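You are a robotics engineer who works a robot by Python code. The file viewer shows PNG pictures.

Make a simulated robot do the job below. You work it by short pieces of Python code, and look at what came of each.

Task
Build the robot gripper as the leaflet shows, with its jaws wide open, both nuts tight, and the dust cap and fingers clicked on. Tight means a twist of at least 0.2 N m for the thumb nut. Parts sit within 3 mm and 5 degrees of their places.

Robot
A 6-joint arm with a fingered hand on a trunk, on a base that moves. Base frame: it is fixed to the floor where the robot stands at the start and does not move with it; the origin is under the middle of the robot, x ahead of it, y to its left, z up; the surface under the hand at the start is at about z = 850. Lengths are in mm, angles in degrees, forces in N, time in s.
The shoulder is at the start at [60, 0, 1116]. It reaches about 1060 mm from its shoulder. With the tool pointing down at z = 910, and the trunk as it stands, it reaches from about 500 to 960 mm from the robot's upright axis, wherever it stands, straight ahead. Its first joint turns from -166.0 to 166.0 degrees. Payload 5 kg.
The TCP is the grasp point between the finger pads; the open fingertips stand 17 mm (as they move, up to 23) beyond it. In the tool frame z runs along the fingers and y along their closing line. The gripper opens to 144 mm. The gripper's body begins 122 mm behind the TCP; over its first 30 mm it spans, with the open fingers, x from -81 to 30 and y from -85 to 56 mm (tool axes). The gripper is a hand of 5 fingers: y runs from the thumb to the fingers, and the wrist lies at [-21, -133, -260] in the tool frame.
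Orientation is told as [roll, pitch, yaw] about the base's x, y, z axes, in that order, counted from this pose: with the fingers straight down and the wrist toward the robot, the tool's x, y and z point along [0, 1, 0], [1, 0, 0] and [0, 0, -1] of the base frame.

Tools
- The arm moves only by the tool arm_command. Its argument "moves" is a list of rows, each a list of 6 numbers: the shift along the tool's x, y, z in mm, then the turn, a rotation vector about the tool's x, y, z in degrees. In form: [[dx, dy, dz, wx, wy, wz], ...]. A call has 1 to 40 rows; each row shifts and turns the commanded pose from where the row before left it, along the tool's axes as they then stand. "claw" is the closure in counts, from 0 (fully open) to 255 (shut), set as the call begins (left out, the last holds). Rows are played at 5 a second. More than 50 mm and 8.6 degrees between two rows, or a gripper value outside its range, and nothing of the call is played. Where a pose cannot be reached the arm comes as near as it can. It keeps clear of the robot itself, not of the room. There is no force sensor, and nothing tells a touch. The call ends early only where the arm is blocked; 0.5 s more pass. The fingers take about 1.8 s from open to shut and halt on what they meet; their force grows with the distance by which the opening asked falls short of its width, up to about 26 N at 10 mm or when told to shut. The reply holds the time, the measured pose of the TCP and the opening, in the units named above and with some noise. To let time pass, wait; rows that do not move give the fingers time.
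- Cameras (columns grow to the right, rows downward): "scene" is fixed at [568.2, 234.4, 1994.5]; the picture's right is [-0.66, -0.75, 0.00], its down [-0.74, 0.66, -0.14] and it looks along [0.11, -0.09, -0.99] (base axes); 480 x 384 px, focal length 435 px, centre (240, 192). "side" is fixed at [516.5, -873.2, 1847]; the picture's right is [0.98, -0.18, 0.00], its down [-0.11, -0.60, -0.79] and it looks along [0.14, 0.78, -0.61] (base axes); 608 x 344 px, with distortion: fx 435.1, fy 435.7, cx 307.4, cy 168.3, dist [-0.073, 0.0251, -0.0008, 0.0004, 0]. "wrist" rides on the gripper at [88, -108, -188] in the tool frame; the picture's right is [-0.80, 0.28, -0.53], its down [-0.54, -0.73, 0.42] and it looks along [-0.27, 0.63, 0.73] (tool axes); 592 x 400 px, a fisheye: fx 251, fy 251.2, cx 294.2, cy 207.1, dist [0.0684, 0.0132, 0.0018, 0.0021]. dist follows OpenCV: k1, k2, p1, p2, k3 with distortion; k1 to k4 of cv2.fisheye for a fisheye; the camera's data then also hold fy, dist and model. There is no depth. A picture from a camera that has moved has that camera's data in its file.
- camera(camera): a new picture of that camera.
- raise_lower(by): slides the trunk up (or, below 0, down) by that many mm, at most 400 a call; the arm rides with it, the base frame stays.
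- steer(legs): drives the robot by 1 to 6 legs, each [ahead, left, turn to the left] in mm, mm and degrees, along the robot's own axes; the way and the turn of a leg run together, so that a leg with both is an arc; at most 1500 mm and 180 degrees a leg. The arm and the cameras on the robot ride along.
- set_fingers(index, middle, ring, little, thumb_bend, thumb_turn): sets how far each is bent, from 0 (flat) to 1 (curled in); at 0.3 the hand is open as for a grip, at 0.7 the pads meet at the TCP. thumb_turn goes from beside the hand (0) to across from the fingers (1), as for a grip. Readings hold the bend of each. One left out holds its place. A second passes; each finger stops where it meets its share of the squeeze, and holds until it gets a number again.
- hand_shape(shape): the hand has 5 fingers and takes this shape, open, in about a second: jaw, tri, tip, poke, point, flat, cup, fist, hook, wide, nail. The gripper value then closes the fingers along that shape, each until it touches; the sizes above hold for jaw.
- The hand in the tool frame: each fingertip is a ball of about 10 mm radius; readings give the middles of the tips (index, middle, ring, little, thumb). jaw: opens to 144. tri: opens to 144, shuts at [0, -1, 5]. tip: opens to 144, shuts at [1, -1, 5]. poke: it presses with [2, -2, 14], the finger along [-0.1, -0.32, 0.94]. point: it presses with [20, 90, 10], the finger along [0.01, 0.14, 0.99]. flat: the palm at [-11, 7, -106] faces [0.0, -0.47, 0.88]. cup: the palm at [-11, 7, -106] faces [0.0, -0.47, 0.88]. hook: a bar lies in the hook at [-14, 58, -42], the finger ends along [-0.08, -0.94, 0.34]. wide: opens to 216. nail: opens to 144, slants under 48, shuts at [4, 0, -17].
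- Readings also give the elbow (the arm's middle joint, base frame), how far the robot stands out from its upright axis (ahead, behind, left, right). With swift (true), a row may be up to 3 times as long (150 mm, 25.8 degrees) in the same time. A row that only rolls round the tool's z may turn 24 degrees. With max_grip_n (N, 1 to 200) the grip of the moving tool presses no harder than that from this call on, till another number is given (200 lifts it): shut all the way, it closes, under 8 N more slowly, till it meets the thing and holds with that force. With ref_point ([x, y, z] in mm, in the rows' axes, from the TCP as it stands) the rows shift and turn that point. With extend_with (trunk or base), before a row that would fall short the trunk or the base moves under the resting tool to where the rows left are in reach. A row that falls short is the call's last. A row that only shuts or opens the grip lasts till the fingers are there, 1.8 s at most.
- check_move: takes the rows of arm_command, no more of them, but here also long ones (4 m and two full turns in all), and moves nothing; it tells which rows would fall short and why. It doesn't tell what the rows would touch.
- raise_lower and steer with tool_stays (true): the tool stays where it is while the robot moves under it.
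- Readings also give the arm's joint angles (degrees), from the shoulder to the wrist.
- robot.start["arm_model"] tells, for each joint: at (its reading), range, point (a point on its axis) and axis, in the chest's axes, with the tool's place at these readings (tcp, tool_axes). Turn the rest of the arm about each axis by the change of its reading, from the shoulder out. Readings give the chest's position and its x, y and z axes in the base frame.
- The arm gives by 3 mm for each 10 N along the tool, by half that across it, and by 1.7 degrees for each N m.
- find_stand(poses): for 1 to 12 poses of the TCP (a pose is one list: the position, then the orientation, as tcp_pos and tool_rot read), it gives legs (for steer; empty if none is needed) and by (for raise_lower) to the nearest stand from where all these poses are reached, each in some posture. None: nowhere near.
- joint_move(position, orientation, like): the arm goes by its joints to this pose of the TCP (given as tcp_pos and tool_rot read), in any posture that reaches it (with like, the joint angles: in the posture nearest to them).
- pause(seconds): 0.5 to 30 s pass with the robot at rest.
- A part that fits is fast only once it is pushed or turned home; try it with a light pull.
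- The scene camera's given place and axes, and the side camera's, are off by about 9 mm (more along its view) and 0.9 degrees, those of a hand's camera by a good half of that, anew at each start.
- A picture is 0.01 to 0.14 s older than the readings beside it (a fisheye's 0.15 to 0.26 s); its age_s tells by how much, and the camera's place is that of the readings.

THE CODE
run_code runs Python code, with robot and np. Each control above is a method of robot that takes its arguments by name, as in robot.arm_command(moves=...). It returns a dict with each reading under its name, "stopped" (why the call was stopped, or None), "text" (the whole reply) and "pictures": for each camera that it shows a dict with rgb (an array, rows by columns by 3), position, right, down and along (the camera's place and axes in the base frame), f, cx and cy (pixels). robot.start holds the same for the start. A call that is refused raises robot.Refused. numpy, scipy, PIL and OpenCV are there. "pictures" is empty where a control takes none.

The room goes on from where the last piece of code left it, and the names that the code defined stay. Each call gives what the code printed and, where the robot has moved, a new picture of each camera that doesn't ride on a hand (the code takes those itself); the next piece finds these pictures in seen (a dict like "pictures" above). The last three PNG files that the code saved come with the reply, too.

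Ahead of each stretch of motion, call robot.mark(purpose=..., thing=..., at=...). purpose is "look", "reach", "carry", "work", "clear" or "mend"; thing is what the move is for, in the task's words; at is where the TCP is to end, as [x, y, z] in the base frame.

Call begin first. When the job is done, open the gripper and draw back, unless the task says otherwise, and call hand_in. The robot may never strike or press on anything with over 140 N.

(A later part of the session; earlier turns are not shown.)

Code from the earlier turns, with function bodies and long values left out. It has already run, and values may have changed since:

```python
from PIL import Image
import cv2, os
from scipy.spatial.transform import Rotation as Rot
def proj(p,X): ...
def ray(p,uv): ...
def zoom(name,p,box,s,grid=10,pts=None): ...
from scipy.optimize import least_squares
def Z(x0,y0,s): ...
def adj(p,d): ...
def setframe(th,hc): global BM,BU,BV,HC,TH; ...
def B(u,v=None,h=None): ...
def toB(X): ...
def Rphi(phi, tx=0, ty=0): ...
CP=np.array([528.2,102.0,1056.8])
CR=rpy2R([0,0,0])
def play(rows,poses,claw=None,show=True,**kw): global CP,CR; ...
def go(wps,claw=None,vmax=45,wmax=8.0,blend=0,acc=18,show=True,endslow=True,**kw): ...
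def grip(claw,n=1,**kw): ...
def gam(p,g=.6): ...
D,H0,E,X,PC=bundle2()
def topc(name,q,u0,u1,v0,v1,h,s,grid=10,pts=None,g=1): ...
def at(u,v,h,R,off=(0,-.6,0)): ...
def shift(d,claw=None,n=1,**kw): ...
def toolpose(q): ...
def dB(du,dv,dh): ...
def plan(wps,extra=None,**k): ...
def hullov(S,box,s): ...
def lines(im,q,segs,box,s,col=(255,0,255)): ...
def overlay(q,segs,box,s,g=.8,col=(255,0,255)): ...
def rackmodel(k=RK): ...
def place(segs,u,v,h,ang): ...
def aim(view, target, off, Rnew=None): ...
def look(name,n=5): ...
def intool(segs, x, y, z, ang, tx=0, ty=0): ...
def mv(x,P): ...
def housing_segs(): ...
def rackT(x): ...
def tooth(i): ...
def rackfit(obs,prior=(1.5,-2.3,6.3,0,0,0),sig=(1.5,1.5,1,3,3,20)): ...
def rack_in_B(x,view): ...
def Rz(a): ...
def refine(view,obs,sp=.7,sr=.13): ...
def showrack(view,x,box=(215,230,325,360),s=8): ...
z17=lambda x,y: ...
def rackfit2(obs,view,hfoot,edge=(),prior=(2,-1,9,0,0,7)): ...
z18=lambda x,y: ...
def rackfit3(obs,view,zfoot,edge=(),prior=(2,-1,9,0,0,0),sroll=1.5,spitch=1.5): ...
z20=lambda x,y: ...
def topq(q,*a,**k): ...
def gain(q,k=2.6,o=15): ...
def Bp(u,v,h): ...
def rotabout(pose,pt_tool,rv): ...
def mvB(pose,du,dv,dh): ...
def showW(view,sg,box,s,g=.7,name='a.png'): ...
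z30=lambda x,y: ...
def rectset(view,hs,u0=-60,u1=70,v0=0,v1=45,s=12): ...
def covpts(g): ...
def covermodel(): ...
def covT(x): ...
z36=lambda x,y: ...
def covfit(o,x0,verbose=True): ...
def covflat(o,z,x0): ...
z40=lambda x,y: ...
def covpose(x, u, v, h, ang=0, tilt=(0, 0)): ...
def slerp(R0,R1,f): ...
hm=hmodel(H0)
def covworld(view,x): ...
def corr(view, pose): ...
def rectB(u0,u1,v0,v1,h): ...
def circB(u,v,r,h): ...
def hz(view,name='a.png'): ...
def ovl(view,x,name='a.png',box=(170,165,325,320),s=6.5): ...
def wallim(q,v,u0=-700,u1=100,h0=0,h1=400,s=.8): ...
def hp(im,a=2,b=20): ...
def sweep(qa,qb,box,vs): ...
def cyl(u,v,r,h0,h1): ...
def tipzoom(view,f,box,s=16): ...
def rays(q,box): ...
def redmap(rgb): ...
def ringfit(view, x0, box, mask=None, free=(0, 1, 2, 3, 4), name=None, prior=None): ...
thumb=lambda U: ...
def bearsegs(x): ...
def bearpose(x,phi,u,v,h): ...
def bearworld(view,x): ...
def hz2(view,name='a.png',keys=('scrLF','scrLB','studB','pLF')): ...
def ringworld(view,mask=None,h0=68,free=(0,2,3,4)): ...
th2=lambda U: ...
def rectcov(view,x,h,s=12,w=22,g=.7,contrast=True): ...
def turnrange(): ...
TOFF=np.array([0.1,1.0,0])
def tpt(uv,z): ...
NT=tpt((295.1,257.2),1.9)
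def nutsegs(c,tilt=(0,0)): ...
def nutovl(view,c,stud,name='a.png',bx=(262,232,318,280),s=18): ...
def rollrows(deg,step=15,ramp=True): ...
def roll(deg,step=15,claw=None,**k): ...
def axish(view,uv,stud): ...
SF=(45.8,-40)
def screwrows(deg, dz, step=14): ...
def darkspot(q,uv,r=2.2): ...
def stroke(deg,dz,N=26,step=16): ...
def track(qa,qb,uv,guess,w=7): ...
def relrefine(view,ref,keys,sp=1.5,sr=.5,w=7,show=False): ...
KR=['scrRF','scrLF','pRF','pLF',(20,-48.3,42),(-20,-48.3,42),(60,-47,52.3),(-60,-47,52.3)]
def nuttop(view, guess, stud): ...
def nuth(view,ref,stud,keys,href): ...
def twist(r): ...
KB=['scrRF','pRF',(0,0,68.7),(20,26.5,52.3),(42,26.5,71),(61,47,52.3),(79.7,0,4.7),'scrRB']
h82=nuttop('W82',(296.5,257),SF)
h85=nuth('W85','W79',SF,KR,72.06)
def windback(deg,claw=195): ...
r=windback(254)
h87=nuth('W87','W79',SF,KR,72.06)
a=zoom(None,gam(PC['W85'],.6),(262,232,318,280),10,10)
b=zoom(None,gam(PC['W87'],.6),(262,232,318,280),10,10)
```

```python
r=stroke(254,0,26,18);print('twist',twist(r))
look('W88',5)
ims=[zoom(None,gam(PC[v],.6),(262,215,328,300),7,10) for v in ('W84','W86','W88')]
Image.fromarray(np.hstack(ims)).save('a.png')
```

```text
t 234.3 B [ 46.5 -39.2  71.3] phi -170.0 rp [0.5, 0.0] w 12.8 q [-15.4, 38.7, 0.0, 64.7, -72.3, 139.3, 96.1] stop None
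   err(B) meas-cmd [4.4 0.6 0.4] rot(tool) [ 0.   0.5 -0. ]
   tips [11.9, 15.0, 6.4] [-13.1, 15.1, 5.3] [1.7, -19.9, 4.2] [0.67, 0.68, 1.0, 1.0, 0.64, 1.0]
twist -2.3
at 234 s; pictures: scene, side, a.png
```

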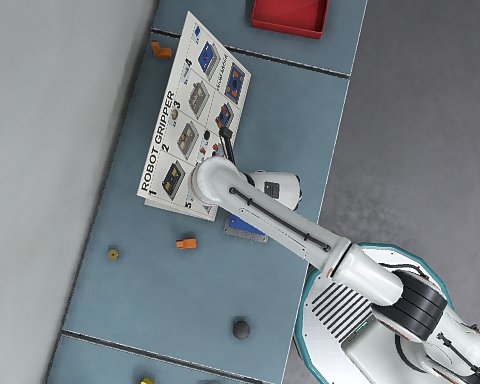

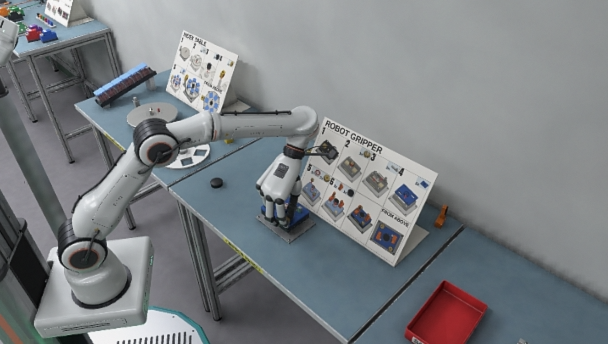

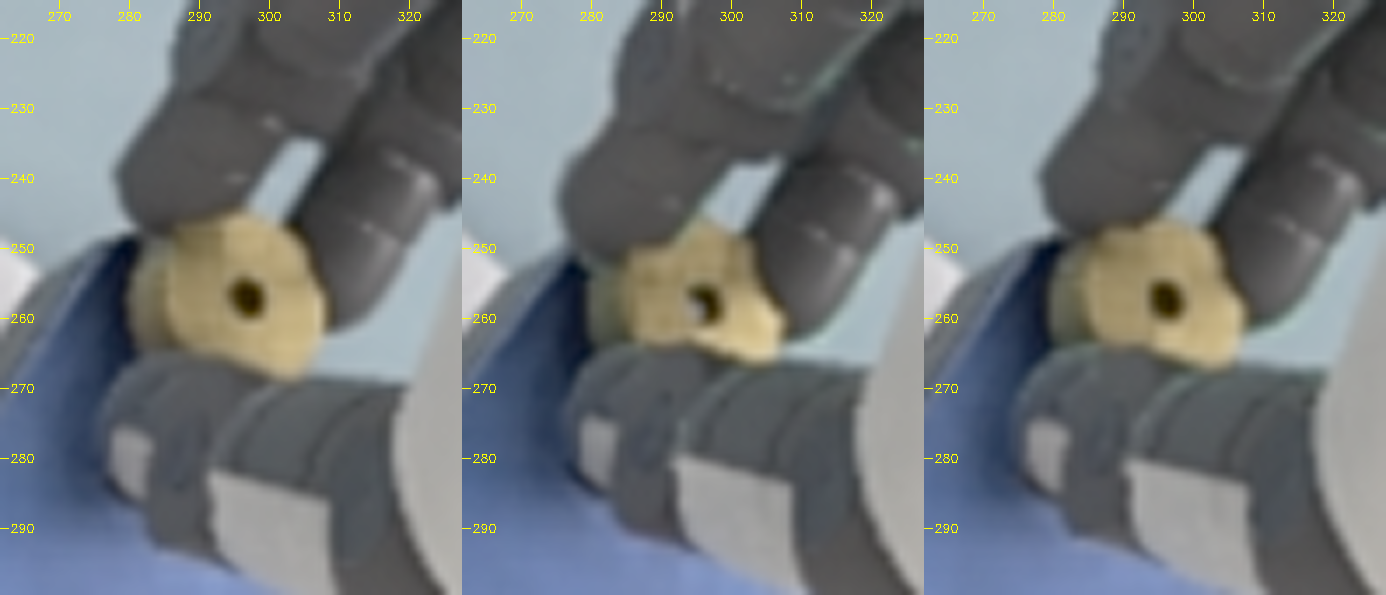

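```python
r=windback(254)
look('W89',6);h89=nuth('W89','W79',SF,KR,72.06);nuth('W89','W87',SF,KR,h87)
r=stroke(254,0.3,26,18);print('twist',twist(r))
look('W90',5)
ims=[zoom(None,gam(PC[v],.6),(262,215,328,300),7,10) for v in ('W88','W89','W90')]
Image.fromarray(np.hstack(ims)).save('a.png')
```

```text
t 239.4 B [ 44.5 -39.1  70.3] phi 84.5 rp [-0.3, 0.0] w 32.8 q [3.6, 35.4, 0.0, 69.9, -9.2, 118.0, -165.6] stop None
   err(B) meas-cmd [ 2.4  0.7 -0.6] rot(tool) [-0.  -0.3 -0.5]
8 of 8
W89 corr [-0.5 -1.5  2.1 -0.3  0.2  0.3] res 0.7136484504595159 tool [ 44.1 -38.3  69.6] cmd [ 42.1 -39.8  70.9]
   match 0.97 W89 nut top h 69.02 miss [0.22, 0.21]
8 of 8
W89 corr [-0.1 -0.5  1.6 -0.1  0.1  0.3] res 0.1860506213144504 tool [ 44.4 -38.2  69.8] cmd [ 42.1 -39.8  70.9]
   match 0.98 W89 nut top h 68.88 miss [0.29, 0.28]
t 245.1 B [ 50.8 -38.   79.8] phi -169.4 rp [1.8, 0.3] w 7.7 q [-15.4, 38.3, 0.0, 64.0, -73.7, 139.7, 95.4] stop None
   err(B) meas-cmd [8.7 1.8 9.2] rot(tool) [ 0.3  1.8 -0.6]
   tips [10.9, 1.9, 3.4] [-13.1, 16.7, 4.9] [3.5, -11.0, 1.8] [0.72, 0.66, 1.0, 1.0, 0.67, 1.0]
twist -4.6
at 245 s; pictures: scene, side, a.png
```

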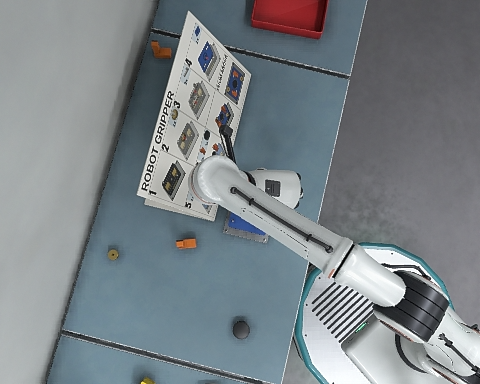

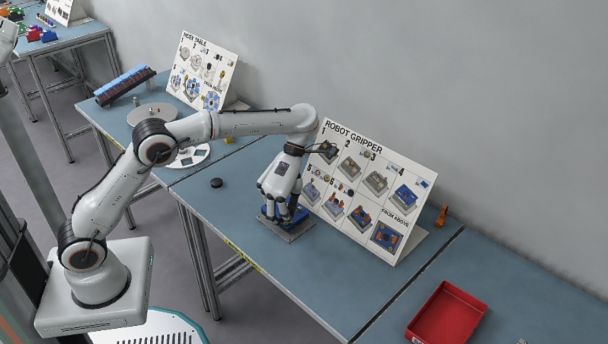

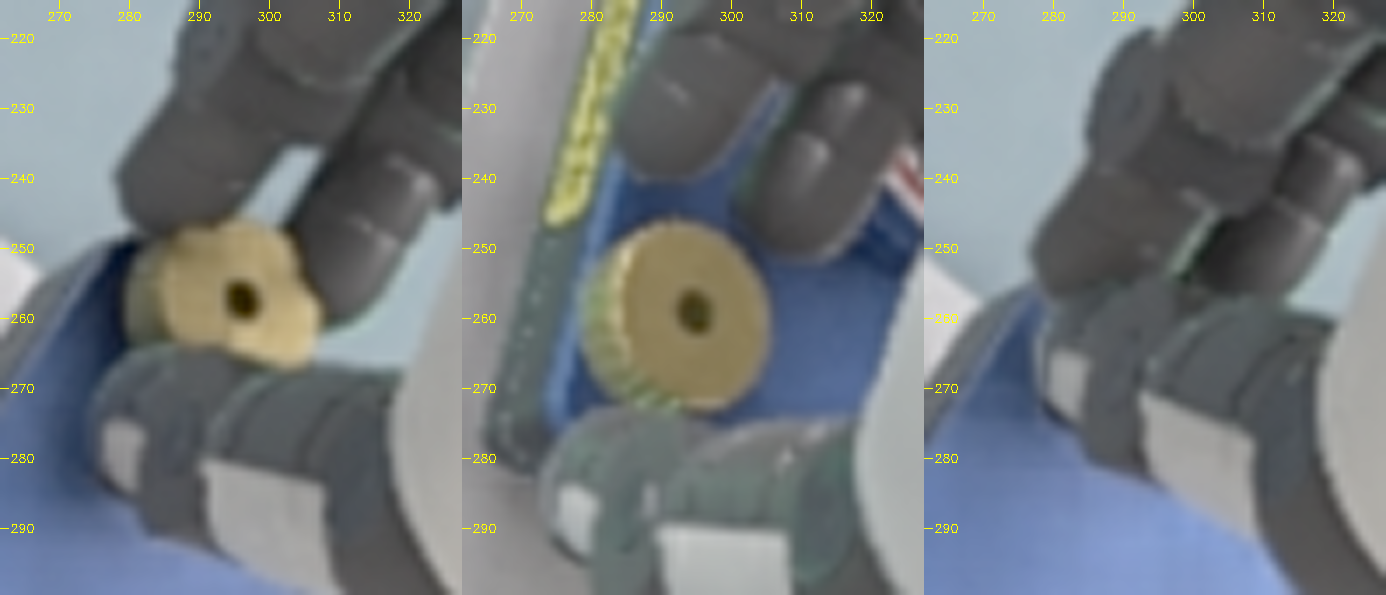

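```python
robot.mark(purpose='mend',thing='thumb nut',at=B(45.8,-40,70).tolist())
def screwrows2(deg,d0,d1,step=22):
    sg=np.sign(deg);n=int(np.ceil((abs(deg)-14)/step));a=[7*sg]+[(deg-14*sg)/n]*n+[7*sg]
    rows=[];poses=[];p,R=CP.copy(),CR
    for i,x in enumerate(a):
        d=np.array(d0 if i==0 else d1 if i==len(a)-1 else (0,0,0),float);x=round(float(x),4)
        dt=(R.T@BM@d).round(4);p=p+R@dt;R=R@Rot.from_euler('z',x,degrees=True).as_matrix();rows.append([float(v) for v in dt]+[0,0,x]);poses.append((p.copy(),R))
    return rows,poses
r=go([(dB(0,0,8),CR)],claw=195);print(r['fingertips'])
rows,poses=screwrows2(-254,(0,0,0),(0,0,-8))
r=play(rows+[[0]*6],poses+[poses[-1]])
look('W91',6);h91=nuth('W91','W79',SF,KR,72.06);nuth('W91','W89',SF,KR,68.95)
ims=[zoom(None,gam(PC[v],.6),(262,232,318,280),10,10) for v in ('W89','W91')]
Image.fromarray(np.hstack(ims)).save('a.png')
```

```text
t 245.8 B [ 43.2 -38.9  77.4] phi -169.6 rp [0.6, 0.0] w 26.8 q [-15.5, 38.4, 0.0, 63.9, -73.8, 141.0, 94.5] stop None
   err(B) meas-cmd [ 1.1  1.  -1.2] rot(tool) [ 0.   0.6 -0.4]
[[13.0, 22.8, 6.4], [-11.7, 26.3, 4.6], [-35.7, -9.5, -80.0], [-51.1, -11.7, -89.1], [0.5, -26.6, 3.6]]
t 250.0 B [ 43.3 -40.4  71.1] phi 84.4 rp [-0.3, -0.1] w 34.4 q [3.7, 35.4, 0.0, 69.9, -9.2, 118.2, -165.7] stop None
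   err(B) meas-cmd [ 1.2 -0.5  0.5] rot(tool) [-0.1 -0.3 -0.4]
8 of 8
W91 corr [ 0.2 -0.3  2.  -0.3 -0.1 -0.2] res 0.5185652039585875 tool [ 44.2 -39.3  69.2] cmd [ 42.1 -39.8  70.6]
   match 0.99 W91 nut top h 69.06 miss [-0.3, -0.29]
8 of 8
W91 corr [ 0.4  0.7  1.2 -0.1 -0.1 -0.1] res 0.22768110133719688 tool [ 44.7 -39.4  69.7] cmd [ 42.1 -39.8  70.6]
   match 0.99 W91 nut top h 68.93 miss [-0.46, -0.45]
at 250 s; pictures: scene, side, a.png
```

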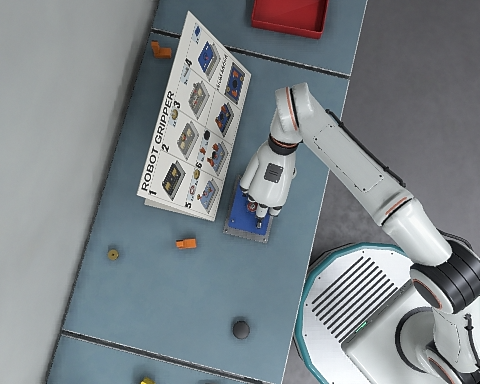

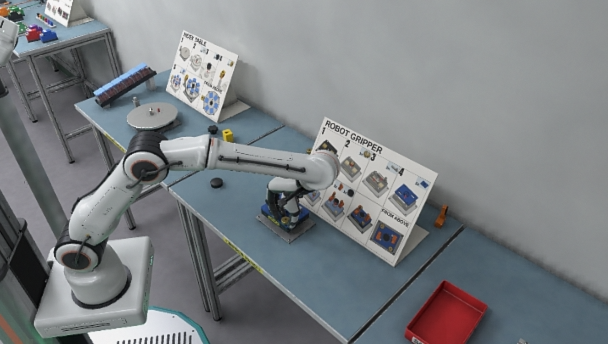

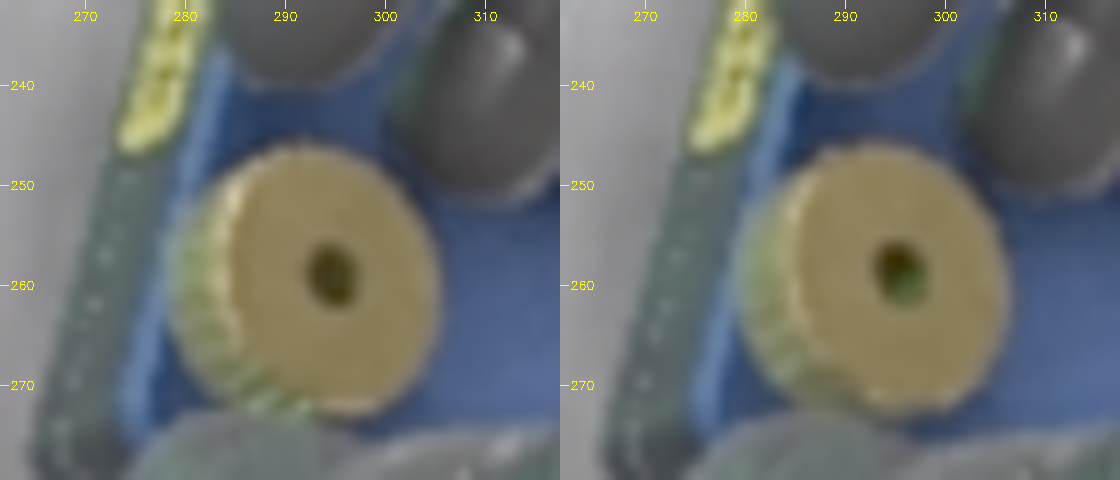

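```python
robot.mark(purpose='work',thing='thumb nut',at=B(45.8,-40,70).tolist())
r=grip(255,3,max_grip_n=18);print(r['fingertips'])
look('W92',4)
rows,poses=rollrows(30,8)
r=play(rows,poses);print(r['fingertips'],'twist',twist(r))
look('W93',4)
ims=[zoom(None,gam(PC[v],.6),(262,215,328,300),9,10) for v in ('W92','W93')]
Image.fromarray(np.hstack(ims)).save('a.png')
```

```text
t 251.9 B [ 42.8 -40.4  70.9] phi 84.3 rp [0.1, -0.4] w 16.5 q [3.7, 35.6, 0.0, 69.6, -9.3, 118.6, -165.6] stop None
   err(B) meas-cmd [ 0.7 -0.6  0.3] rot(tool) [-0.4  0.1 -0.3]
   tips [13.1, 13.1, 5.4] [0.6, -22.5, 4.4] bend [0.68, 0.68, 0.98, 1.0, 0.63, 1.0]
[[13.1, 13.1, 5.4], [-12.9, 13.8, 4.7], [-35.0, -9.3, -86.5], [-51.4, -9.9, -95.3], [0.6, -22.5, 4.4]]
t 253.4 B [ 43.9 -38.7  69.4] phi 54.8 rp [0.1, -0.2] w 15.3 q [6.8, 25.2, 0.0, 85.5, 10.4, 92.5, -135.5] stop None
   err(B) meas-cmd [ 1.7  1.1 -1.2] rot(tool) [-0.2  0.1 -0.8]
[[12.5, 12.3, 4.9], [-12.0, 15.7, 5.5], [-36.5, -6.4, -93.3], [-52.9, -7.2, -99.8], [-6.3, -21.9, 3.0]] twist 6.55
at 253 s; pictures: scene, side, a.png
```

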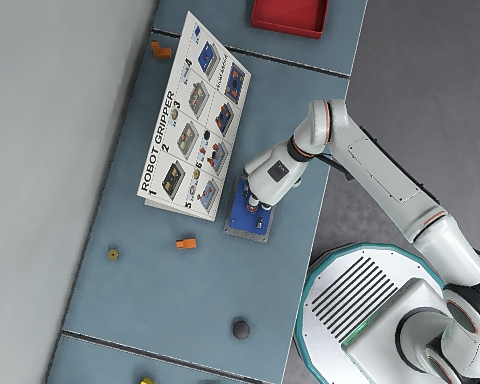

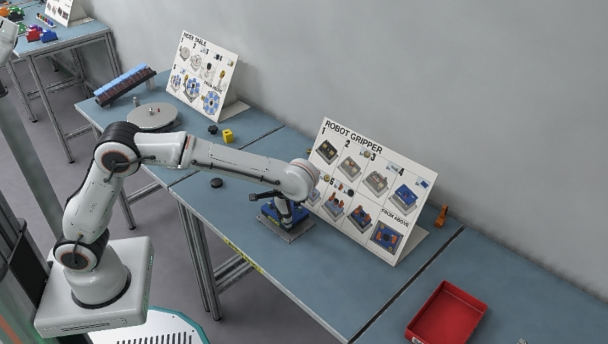

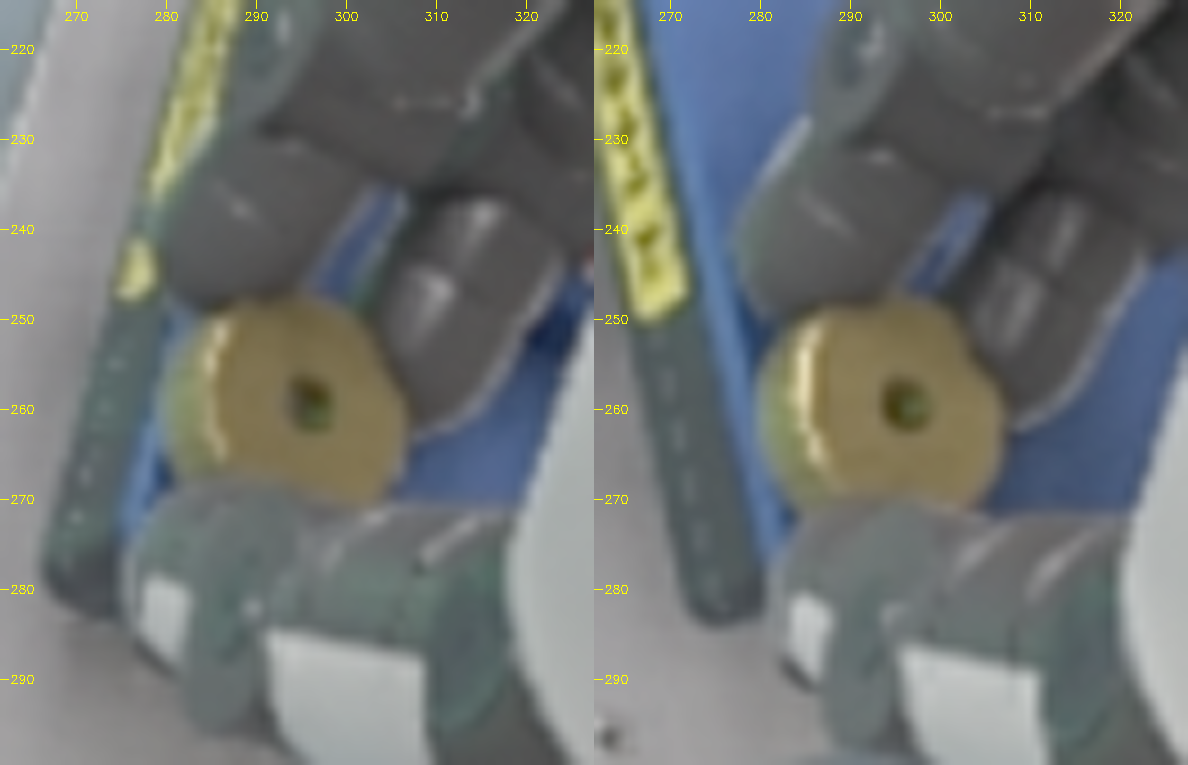

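```python
rows,poses=rollrows(16,5)
r=play([[0]*6]+rows+[[0]*6],[(CP,CR)]+poses+[poses[-1]],255,max_grip_n=25);print(r['fingertips'],'twist',twist(r))
look('W94',6)
robot.mark(purpose='clear',thing='thumb nut',at=B(45,-40,105).tolist())
r=grip(190,2);print(r['fingertips'])
look('W95',6)
ims=[zoom(None,gam(PC[v],.6),(262,215,328,300),9,10) for v in ('W94','W95')]
Image.fromarray(np.hstack(ims)).save('a.png')
zoom('b.png',gam(PC['W95'],.8),(0,0,592,400),2,50)
```

```text
t 255.3 B [ 38.8 -39.9  71.4] phi 38.5 rp [0.3, -0.3] w 11.0 q [7.2, 19.1, 0.0, 94.5, 18.9, 78.2, -119.7] stop None
   err(B) meas-cmd [-3.3 -0.1  0.8] rot(tool) [-0.3  0.3 -0.5]
[[12.1, 7.4, 3.4], [-11.6, 15.0, 4.9], [-36.5, -6.4, -93.3], [-52.9, -7.2, -99.8], [10.6, -15.8, 3.2]] twist -10.35
t 257.0 B [ 43.7 -38.3  70.5] phi 38.5 rp [0.1, -0.1] w 37.7 q [7.3, 19.3, 0.0, 94.0, 18.6, 78.2, -119.7] stop None
   err(B) meas-cmd [ 1.6  1.5 -0.1] rot(tool) [-0.1  0.1 -0.5]
   tips [12.1, 28.0, 6.2] [0.3, -29.9, 3.6] bend [0.6, 0.6, 0.96, 0.96, 0.59, 1.0]
[[12.1, 28.0, 6.2], [-11.4, 28.3, 5.6], [-34.9, -10.0, -79.1], [-50.9, -11.7, -87.5], [0.3, -29.9, 3.6]]
at 257 s; pictures: scene, side, a.png, b.png
```

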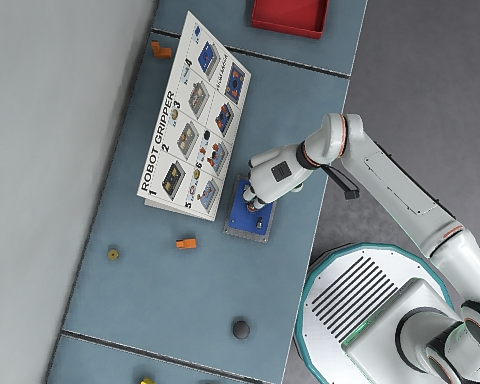

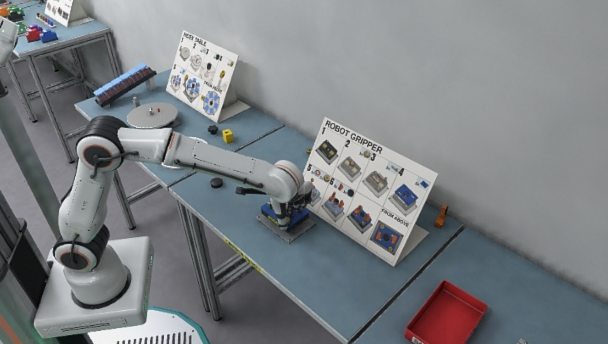

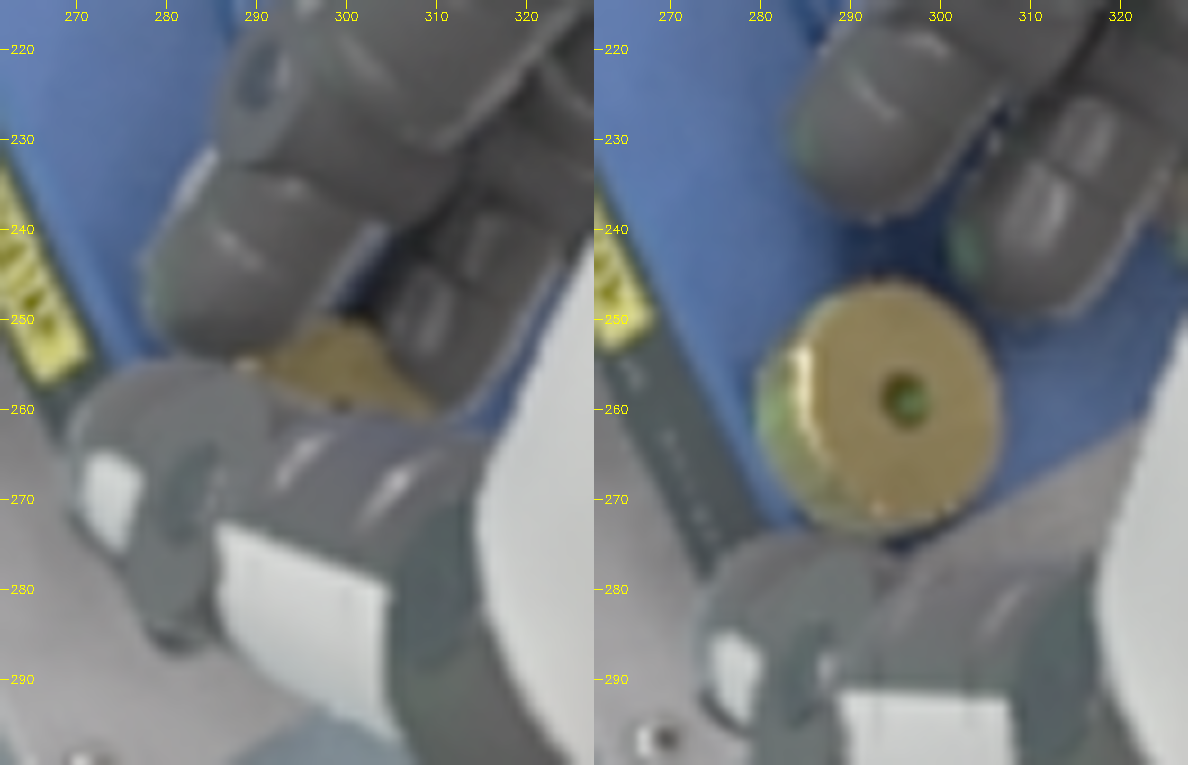

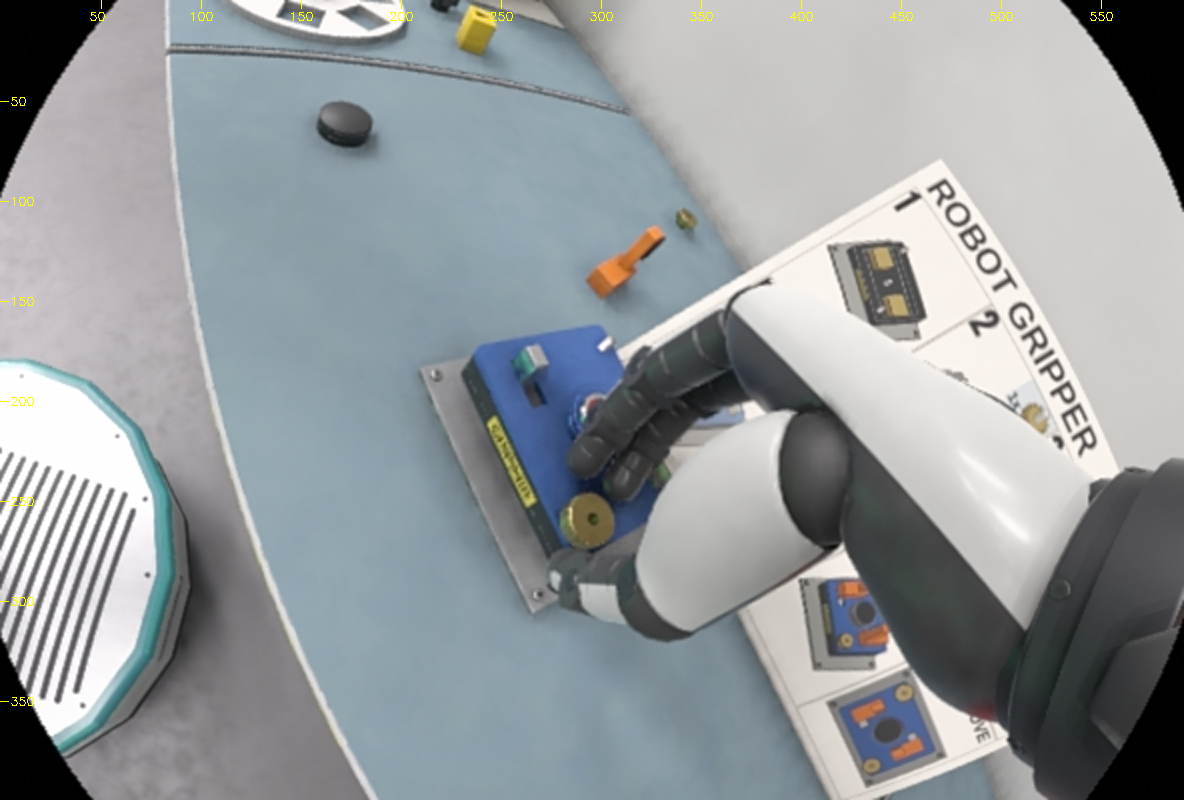

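```python
hm_mask=np.ones((400,592),np.uint8)
cv2.fillPoly(hm_mask,[np.array([(262,215),(300,165),(360,130),(400,132),(592,215),(592,400),(495,400),(420,290),(345,330),(262,312)])],0)
Yg,Xg=np.mgrid[:400,:592];hm_mask[np.hypot(Xg-294,Yg-207)>290]=0
def depthof(q,uv):
    # rough 3D point of a pixel: table, leaflet, wall or floor
    o=toB(np.array(q['position']));d=ray(q,uv)@BM;best=None
    cands=[]
    if d[2]<0:
        s_=(1.6-o[2])/d[2];P=o+s_*d
        if -178<P[1]<397:cands.append((s_,'table' if not(abs(P[0])<95 and -70<P[1]<95) else 'housing'))
        else:cands.append(((-750-o[2])/d[2],'floor'))
    if d[1]>0:cands.append(((409-o[1])/d[1],'wall'))
    n=np.array([0,-262,150.]);n/=np.linalg.norm(n);s_=((np.array([0,90,0])-o)@n)/(d@n);P=o+s_*d
    if s_>0 and -57<P[0]<362 and 0<P[2]<262:cands.append((s_,'leaf'))
    if not cands:return None,None
    s_,k=min(cands);return B(*(o+s_*d)),k
def relpose(va,vb,n=250):
    qa=PC[va];qb=PC[vb]
    ga=np.clip(qa['rgb'].mean(2),0,255).astype(np.uint8);gb=np.clip(qb['rgb'].mean(2),0,255).astype(np.uint8)
    pa=cv2.goodFeaturesToTrack(ga,n,.01,6,mask=hm_mask,blockSize=5).reshape(-1,2)
    P=[];U=[]
    for uv in pa:
        X3,k=depthof(qa,uv)
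        if X3 is None or k=='housing':continue
        P.append(X3);U.append(uv)
    P=np.array(P);U=np.array(U,np.float32)
    pb,st,er=cv2.calcOpticalFlowPyrLK(ga,gb,U,None,winSize=(11,11),maxLevel=2)
    ok=(st.ravel()==1);P=P[ok];pb=pb[ok]
    s=least_squares(lambda x:((proj(adj(qa,x),P)-pb)/.2).ravel(),np.zeros(6),loss='cauchy')
    pA,RA=toolpose(qa);pB,RB=toolpose(adj(qa,s.x))
    out=np.r_[RA.T@(pB-pA),np.degrees(Rot.from_matrix(RA.T@RB).as_rotvec())]
    print(va,'->',vb,len(P),'pts, tool shift',out[:3].round(2).tolist(),'turn',out[3:].round(3).tolist(),'median res %.2f'%(np.median(np.abs(s.fun))*.2));return out
relpose('W95','W94');relpose('W91','W92');relpose('W84','W86');relpose('W84','W88');relpose('W84','W90')
```

```text
W95 -> W94 140 pts, tool shift [4.72, 2.1, 0.78] turn [-0.181, 0.291, -0.14] median res 0.06
W91 -> W92 248 pts, tool shift [0.42, 0.63, 0.23] turn [-0.296, 0.471, 0.042] median res 0.08
W84 -> W86 185 pts, tool shift [-0.31, -0.21, -0.59] turn [0.285, 0.515, -3.76] median res 0.35
W84 -> W88 192 pts, tool shift [-0.1, -0.23, -0.37] turn [-0.017, 0.593, -0.331] median res 0.10
W84 -> W90 189 pts, tool shift [6.33, -0.75, -10.51] turn [0.371, 1.291, -0.88] median res 0.22
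at 257 s; pictures: none, as the robot has not moved
```

```python
robot.mark(purpose='work',thing='thumb nut',at=B(45.8,-40,70).tolist())
c=tpt(darkspot(PC['W95'],(296.3,259),3),0.7);print(c)
r=shift([c[0]-0.2,c[1]-0.2,0.4],claw=255,n=4,max_grip_n=19);print(r['fingertips'])
rows,poses=rollrows(36,8)
r=play(rows+[[0]*6],poses+[poses[-1]]);print(r['fingertips'],'twist',twist(r))
look('W96',6)
r=grip(190,2)
look('W97',6)
o=relpose('W97','W96')
def torque(o,c):
    F=np.array([o[0],o[1]])/1.5*10;Mz=o[5]/1.7
    print('force on hand',F.round(1).tolist(),'moment at TCP %.3f'%Mz,'about the nut %.3f N m'%-(Mz-(c[0]*F[1]-c[1]*F[0])/1000))
c=tpt(darkspot(PC['W96'],(296,257.5),3),0.3);print(c);torque(o,c)
ims=[zoom(None,gam(PC[v],.6),(262,215,328,300),9,10) for v in ('W96','W97')]
Image.fromarray(np.hstack(ims)).save('a.png')
```

```text
[ 0.1 -1.5  0.7]
t 258.3 B [ 45.6 -40.2  70.5] phi 38.5 rp [0.2, -0.2] w 17.0 q [7.5, 19.2, 0.0, 94.1, 18.6, 78.3, -120.0] stop None
   err(B) meas-cmd [2.4 1.  0.3] rot(tool) [-0.2  0.2 -0.5]
   tips [12.3, 15.0, 5.6] [-0.3, -21.6, 4.7]
[[12.3, 15.0, 5.6], [-13.0, 18.3, 5.1], [-34.6, -10.5, -81.3], [-51.6, -11.8, -89.4], [-0.3, -21.6, 4.7]]
t 260.1 B [ 42.  -38.9  70. ] phi 2.8 rp [0.0, -0.1] w 15.5 q [4.2, 7.3, 0.0, 109.7, 26.3, 47.1, -79.2] stop None
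   err(B) meas-cmd [-1.3  2.2 -0.2] rot(tool) [-0.1  0.  -0.8]
[[13.1, 13.6, 4.4], [-10.8, 19.0, 6.1], [-36.6, -6.4, -92.8], [-53.7, -7.9, -100.0], [-2.3, -19.7, 4.1]] twist 3.4499999999999993
t 262.0 B [ 45.3 -40.3  70.6] phi 2.4 rp [-0.1, -0.1] w 38.4 q [4.2, 7.2, 0.0, 109.7, 26.1, 46.8, -78.7] stop None
   err(B) meas-cmd [2.1 0.9 0.4] rot(tool) [-0.1 -0.1 -0.4]
   tips [12.5, 31.2, 6.7] [-0.8, -29.8, 3.7] bend [0.58, 0.59, 0.95, 0.96, 0.6, 1.0]
W97 -> W96 158 pts, tool shift [2.85, 0.02, -0.27] turn [-0.107, 0.2, -0.454] median res 0.05
[-2.2  0.3  0.3]
force on hand [19.0, 0.1] moment at TCP -0.267 about the nut 0.261 N m
at 262 s; pictures: scene, side, a.png
```

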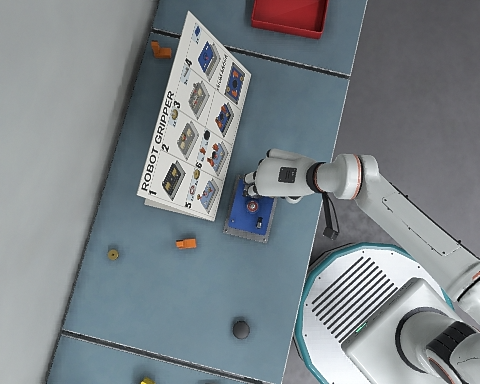

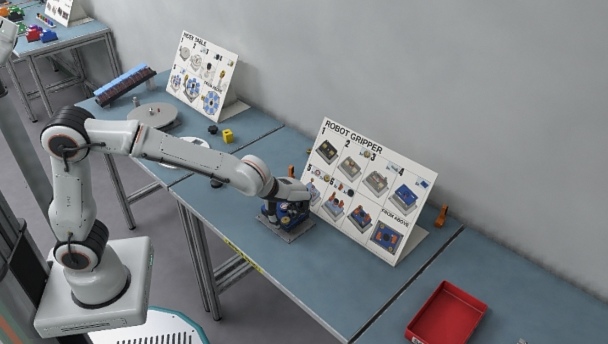

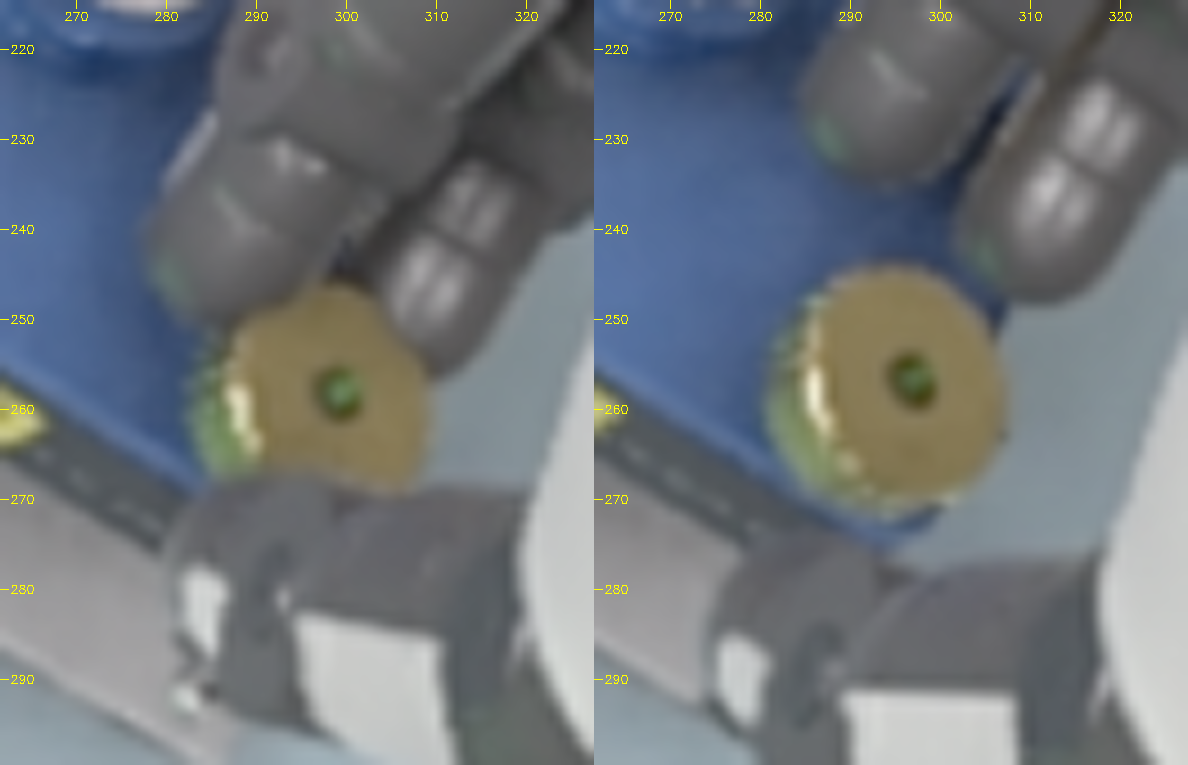

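```python
robot.mark(purpose='reach',thing='thumb nut',at=B(-204,321.5,18).tolist())
t=at(-204-1.6,321.5-0.3,46,Rphi(3),TOFF)
wps=[(dB(0,0,42),CR),(B(-190,5,122),Rphi(3)),(B(-207,240,100),Rphi(3)),t]
rows,poses=plan(wps,blend=22,vmax=46,acc=14)
r=play(rows,poses,claw=186)
print(r['fingertips'])
q=look('W98',5)
zoom('a.png',gam(q,.7),(240,170,360,310),7,10)
topc('b.png',q,-234,-174,292,352,16.0,12,10,g=.7)
```

```text
16 rows; leaflet 65 at row 10 [-60.  34. -98.] wall 28 at row 15 [-14.  46. -45.]
   every row is in reach
fingertips at the last pose, as now bent (base frame): [[788.0, 504.0, 890.0], [801.0, 483.0, 890.0], [784.0, 442.0, 975.0], [794.0, 428.0, 984.0], [747.0, 457.0, 892.0]]
t 266.2 B [-205.3  320.    46.7] phi 3.3 rp [0.0, 0.1] w 37.9 q [-31.2, 54.7, 0.0, 40.8, -9.2, 55.8, -24.2] stop None
   err(B) meas-cmd [ 0.2 -0.2  0.7] rot(tool) [ 0.1 -0.  -0.3]
[[12.3, 28.2, 6.0], [-13.4, 29.6, 5.3], [-35.2, -10.4, -77.6], [-52.1, -10.2, -88.0], [-1.4, -30.7, 4.6]]
at 266 s; pictures: scene, side, a.png, b.png
```

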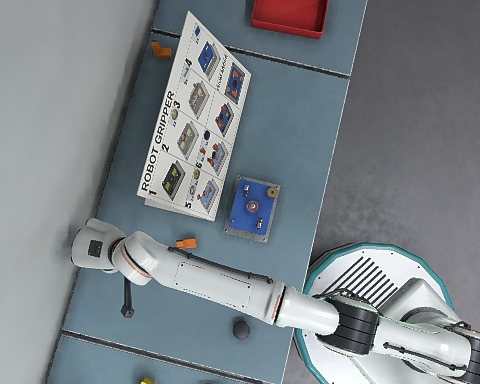

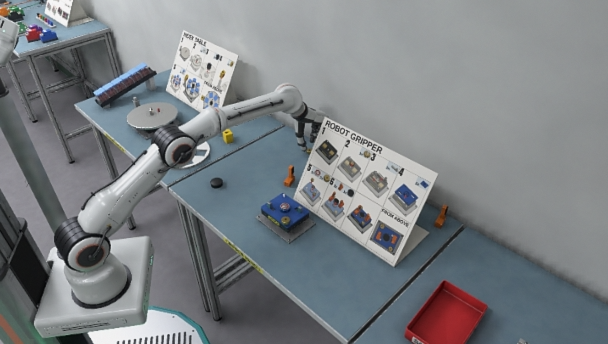

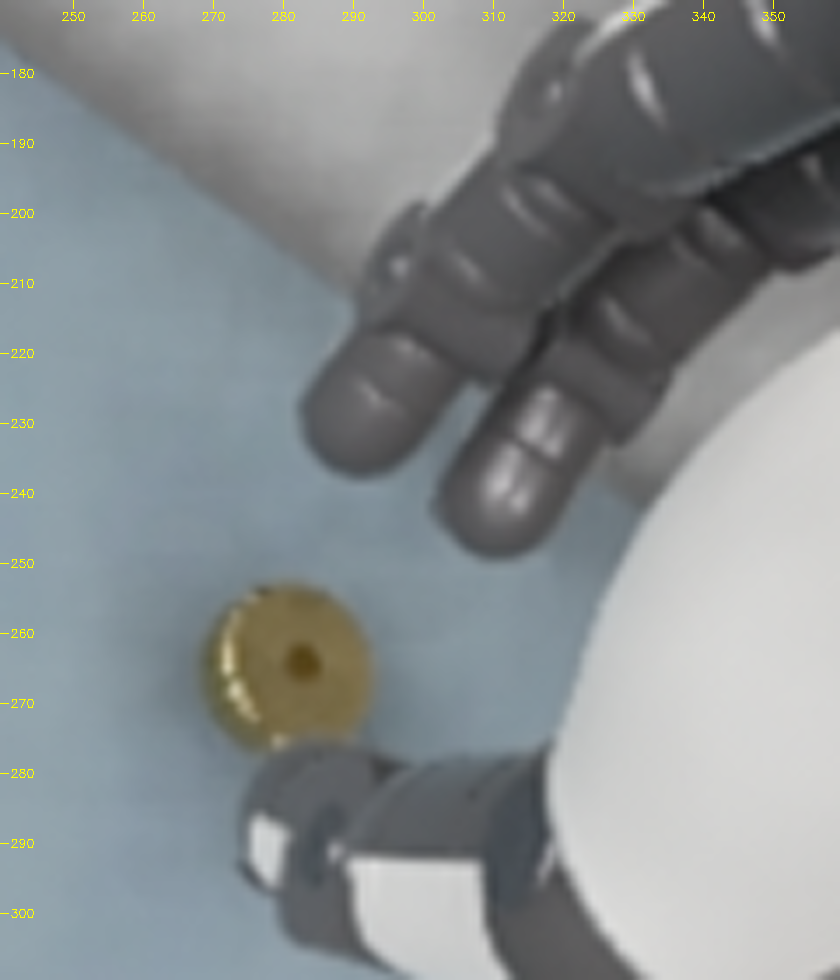

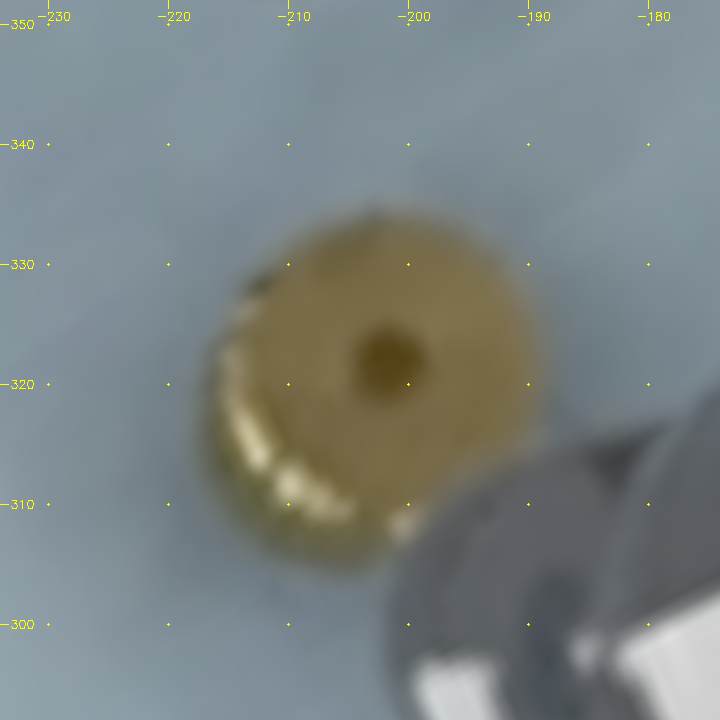

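```python
hh=darkspot(PC['W98'],(282.7,264.3),3);c=tpt(hh,30.0);print(hh,c,toB(toolpose(PC['W98'])[0]))
t=(CP+CR@np.array([c[0]-0.1,c[1]-0.6,28.8]),CR);print(toB(t[0]))
r=go([t],vmax=11,acc=6)
r=grip(255,4,max_grip_n=13)
print(r['fingertips'])
look('W99',4)
robot.mark(purpose='carry',thing='thumb nut',at=B(-45.8,40,80).tolist())
r=go([(dB(0,0,14),CR),(dB(0,-10,32),CR)],vmax=9,acc=3,blend=3)
print(r['fingertips'])
q=look('W100',5)
a=zoom(None,gam(PC['W99'],.7),(270,230,320,280),12,10);b=zoom(None,gam(q,.7),(270,230,320,280),12,10)
Image.fromarray(np.hstack([a,b])).save('a.png')
```

```text
(np.float64(282.80329587656104), np.float64(264.27282573039673)) [-1.6  1.4 30. ] [-203.5  319.8   46.7]
[-203.8  321.1   17.2]
t 267.5 B [-204.6  320.1   17.4] phi 3.3 rp [0.0, 0.1] w 38.0 q [-31.1, 55.2, 0.0, 43.8, -7.5, 51.6, -23.6] stop None
   err(B) meas-cmd [-0.8 -1.   0.2] rot(tool) [ 0.1 -0.  -0.3]
t 268.8 B [-204.8  320.    17.5] phi 3.3 rp [0.0, 0.1] w 16.9 q [-31.1, 55.3, 0.0, 43.8, -7.5, 51.7, -23.6] stop None
   err(B) meas-cmd [-1.  -1.1  0.3] rot(tool) [ 0.1 -0.  -0.3]
   tips [13.1, 16.5, 6.8] [0.0, -23.9, 4.2] bend [0.66, 0.67, 0.95, 0.96, 0.64, 1.0]
[[13.1, 16.5, 6.8], [-12.2, 16.2, 5.3], [-34.7, -9.8, -79.2], [-52.1, -10.2, -88.0], [0.0, -23.9, 4.2]]
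t 270.4 B [-203.6  311.1   49.2] phi 3.3 rp [0.0, 0.0] w 15.8 q [-31.1, 51.7, 0.0, 45.6, -8.2, 53.6, -24.0] stop None
   err(B) meas-cmd [0.2 0.  0. ] rot(tool) [ 0.   0.  -0.3]
[[11.2, 17.1, 6.2], [-12.3, 17.5, 5.1], [-34.6, -6.4, -93.4], [-52.4, -7.8, -99.7], [-0.3, -21.4, 3.7]]
at 270 s; pictures: scene, side, a.png
```

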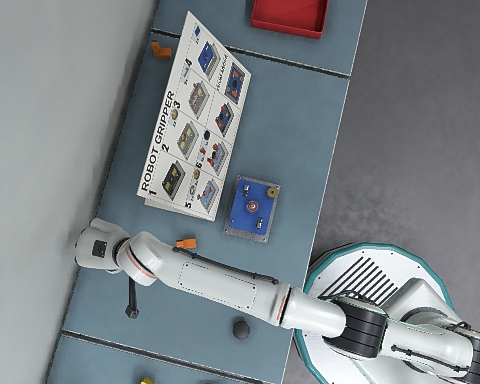

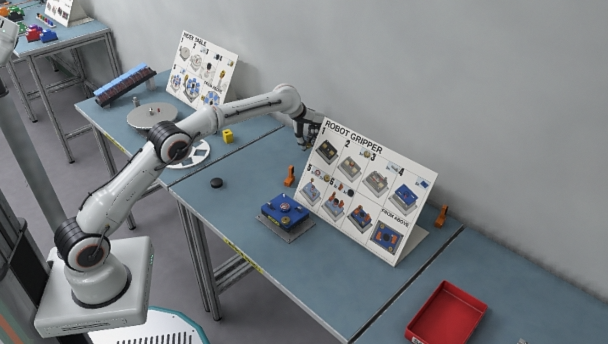

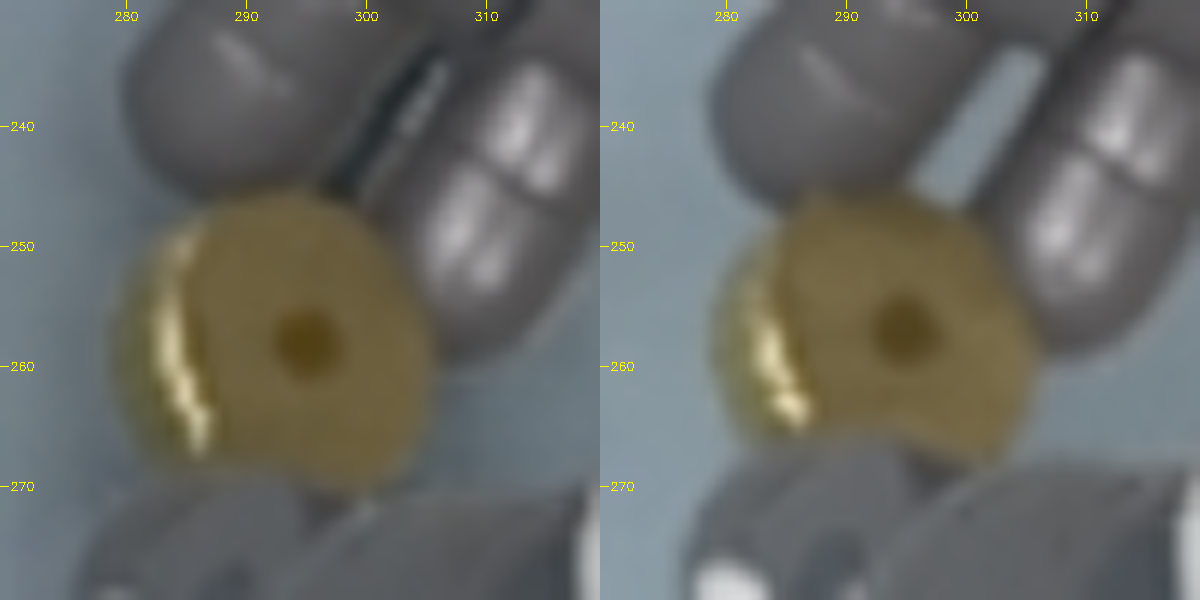

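```python
t=at(-45.8-1.8,40-0.5,87.5,Rphi(90),NT)
wps=[(B(-205,215,100),Rphi(12)),(B(-185,45,112),Rphi(50)),(B(-62,36,106),Rphi(86)),t]
rows,poses=plan(wps,blend=18,vmax=38,acc=9)
r=play(rows+[[0]*6],poses+[poses[-1]])
q=look('W101',6)
zoom('a.png',gam(q,.7),(170,150,370,350),5,10)
for k in ['scrRF','scrLF','scrLB','scrRB','pRF','pLF','pLB']: print(k,proj(q,hm[k]))
```

```text
16 rows; leaflet 40 at row 15 [-60.   0. -35.] wall 45 at row 0 [-14.  46. -45.]
   every row is in reach
fingertips at the last pose, as now bent (base frame): [[614.0, 191.0, 933.0], [634.0, 205.0, 934.0], [666.0, 199.0, 1032.0], [681.0, 208.0, 1039.0], [646.0, 167.0, 935.0]]
t 273.9 B [-44.4  40.8  89.3] phi 90.5 rp [0.1, -0.3] w 15.6 q [-7.3, 41.1, 0.0, 58.1, -9.7, 122.5, -160.6] stop None
   err(B) meas-cmd [ 2.9  0.6 -0.1] rot(tool) [-0.3  0.1 -0.5]
scrRF [139.9 328.5]
scrLF [205.2 216.8]
scrLB [274.9 259.7]
scrRB [231.6 371.1]
pRF [128.8 331.6]
pLF [202.2 209.5]
pLB [280.5 258.2]
at 274 s; pictures: scene, side, a.png
```

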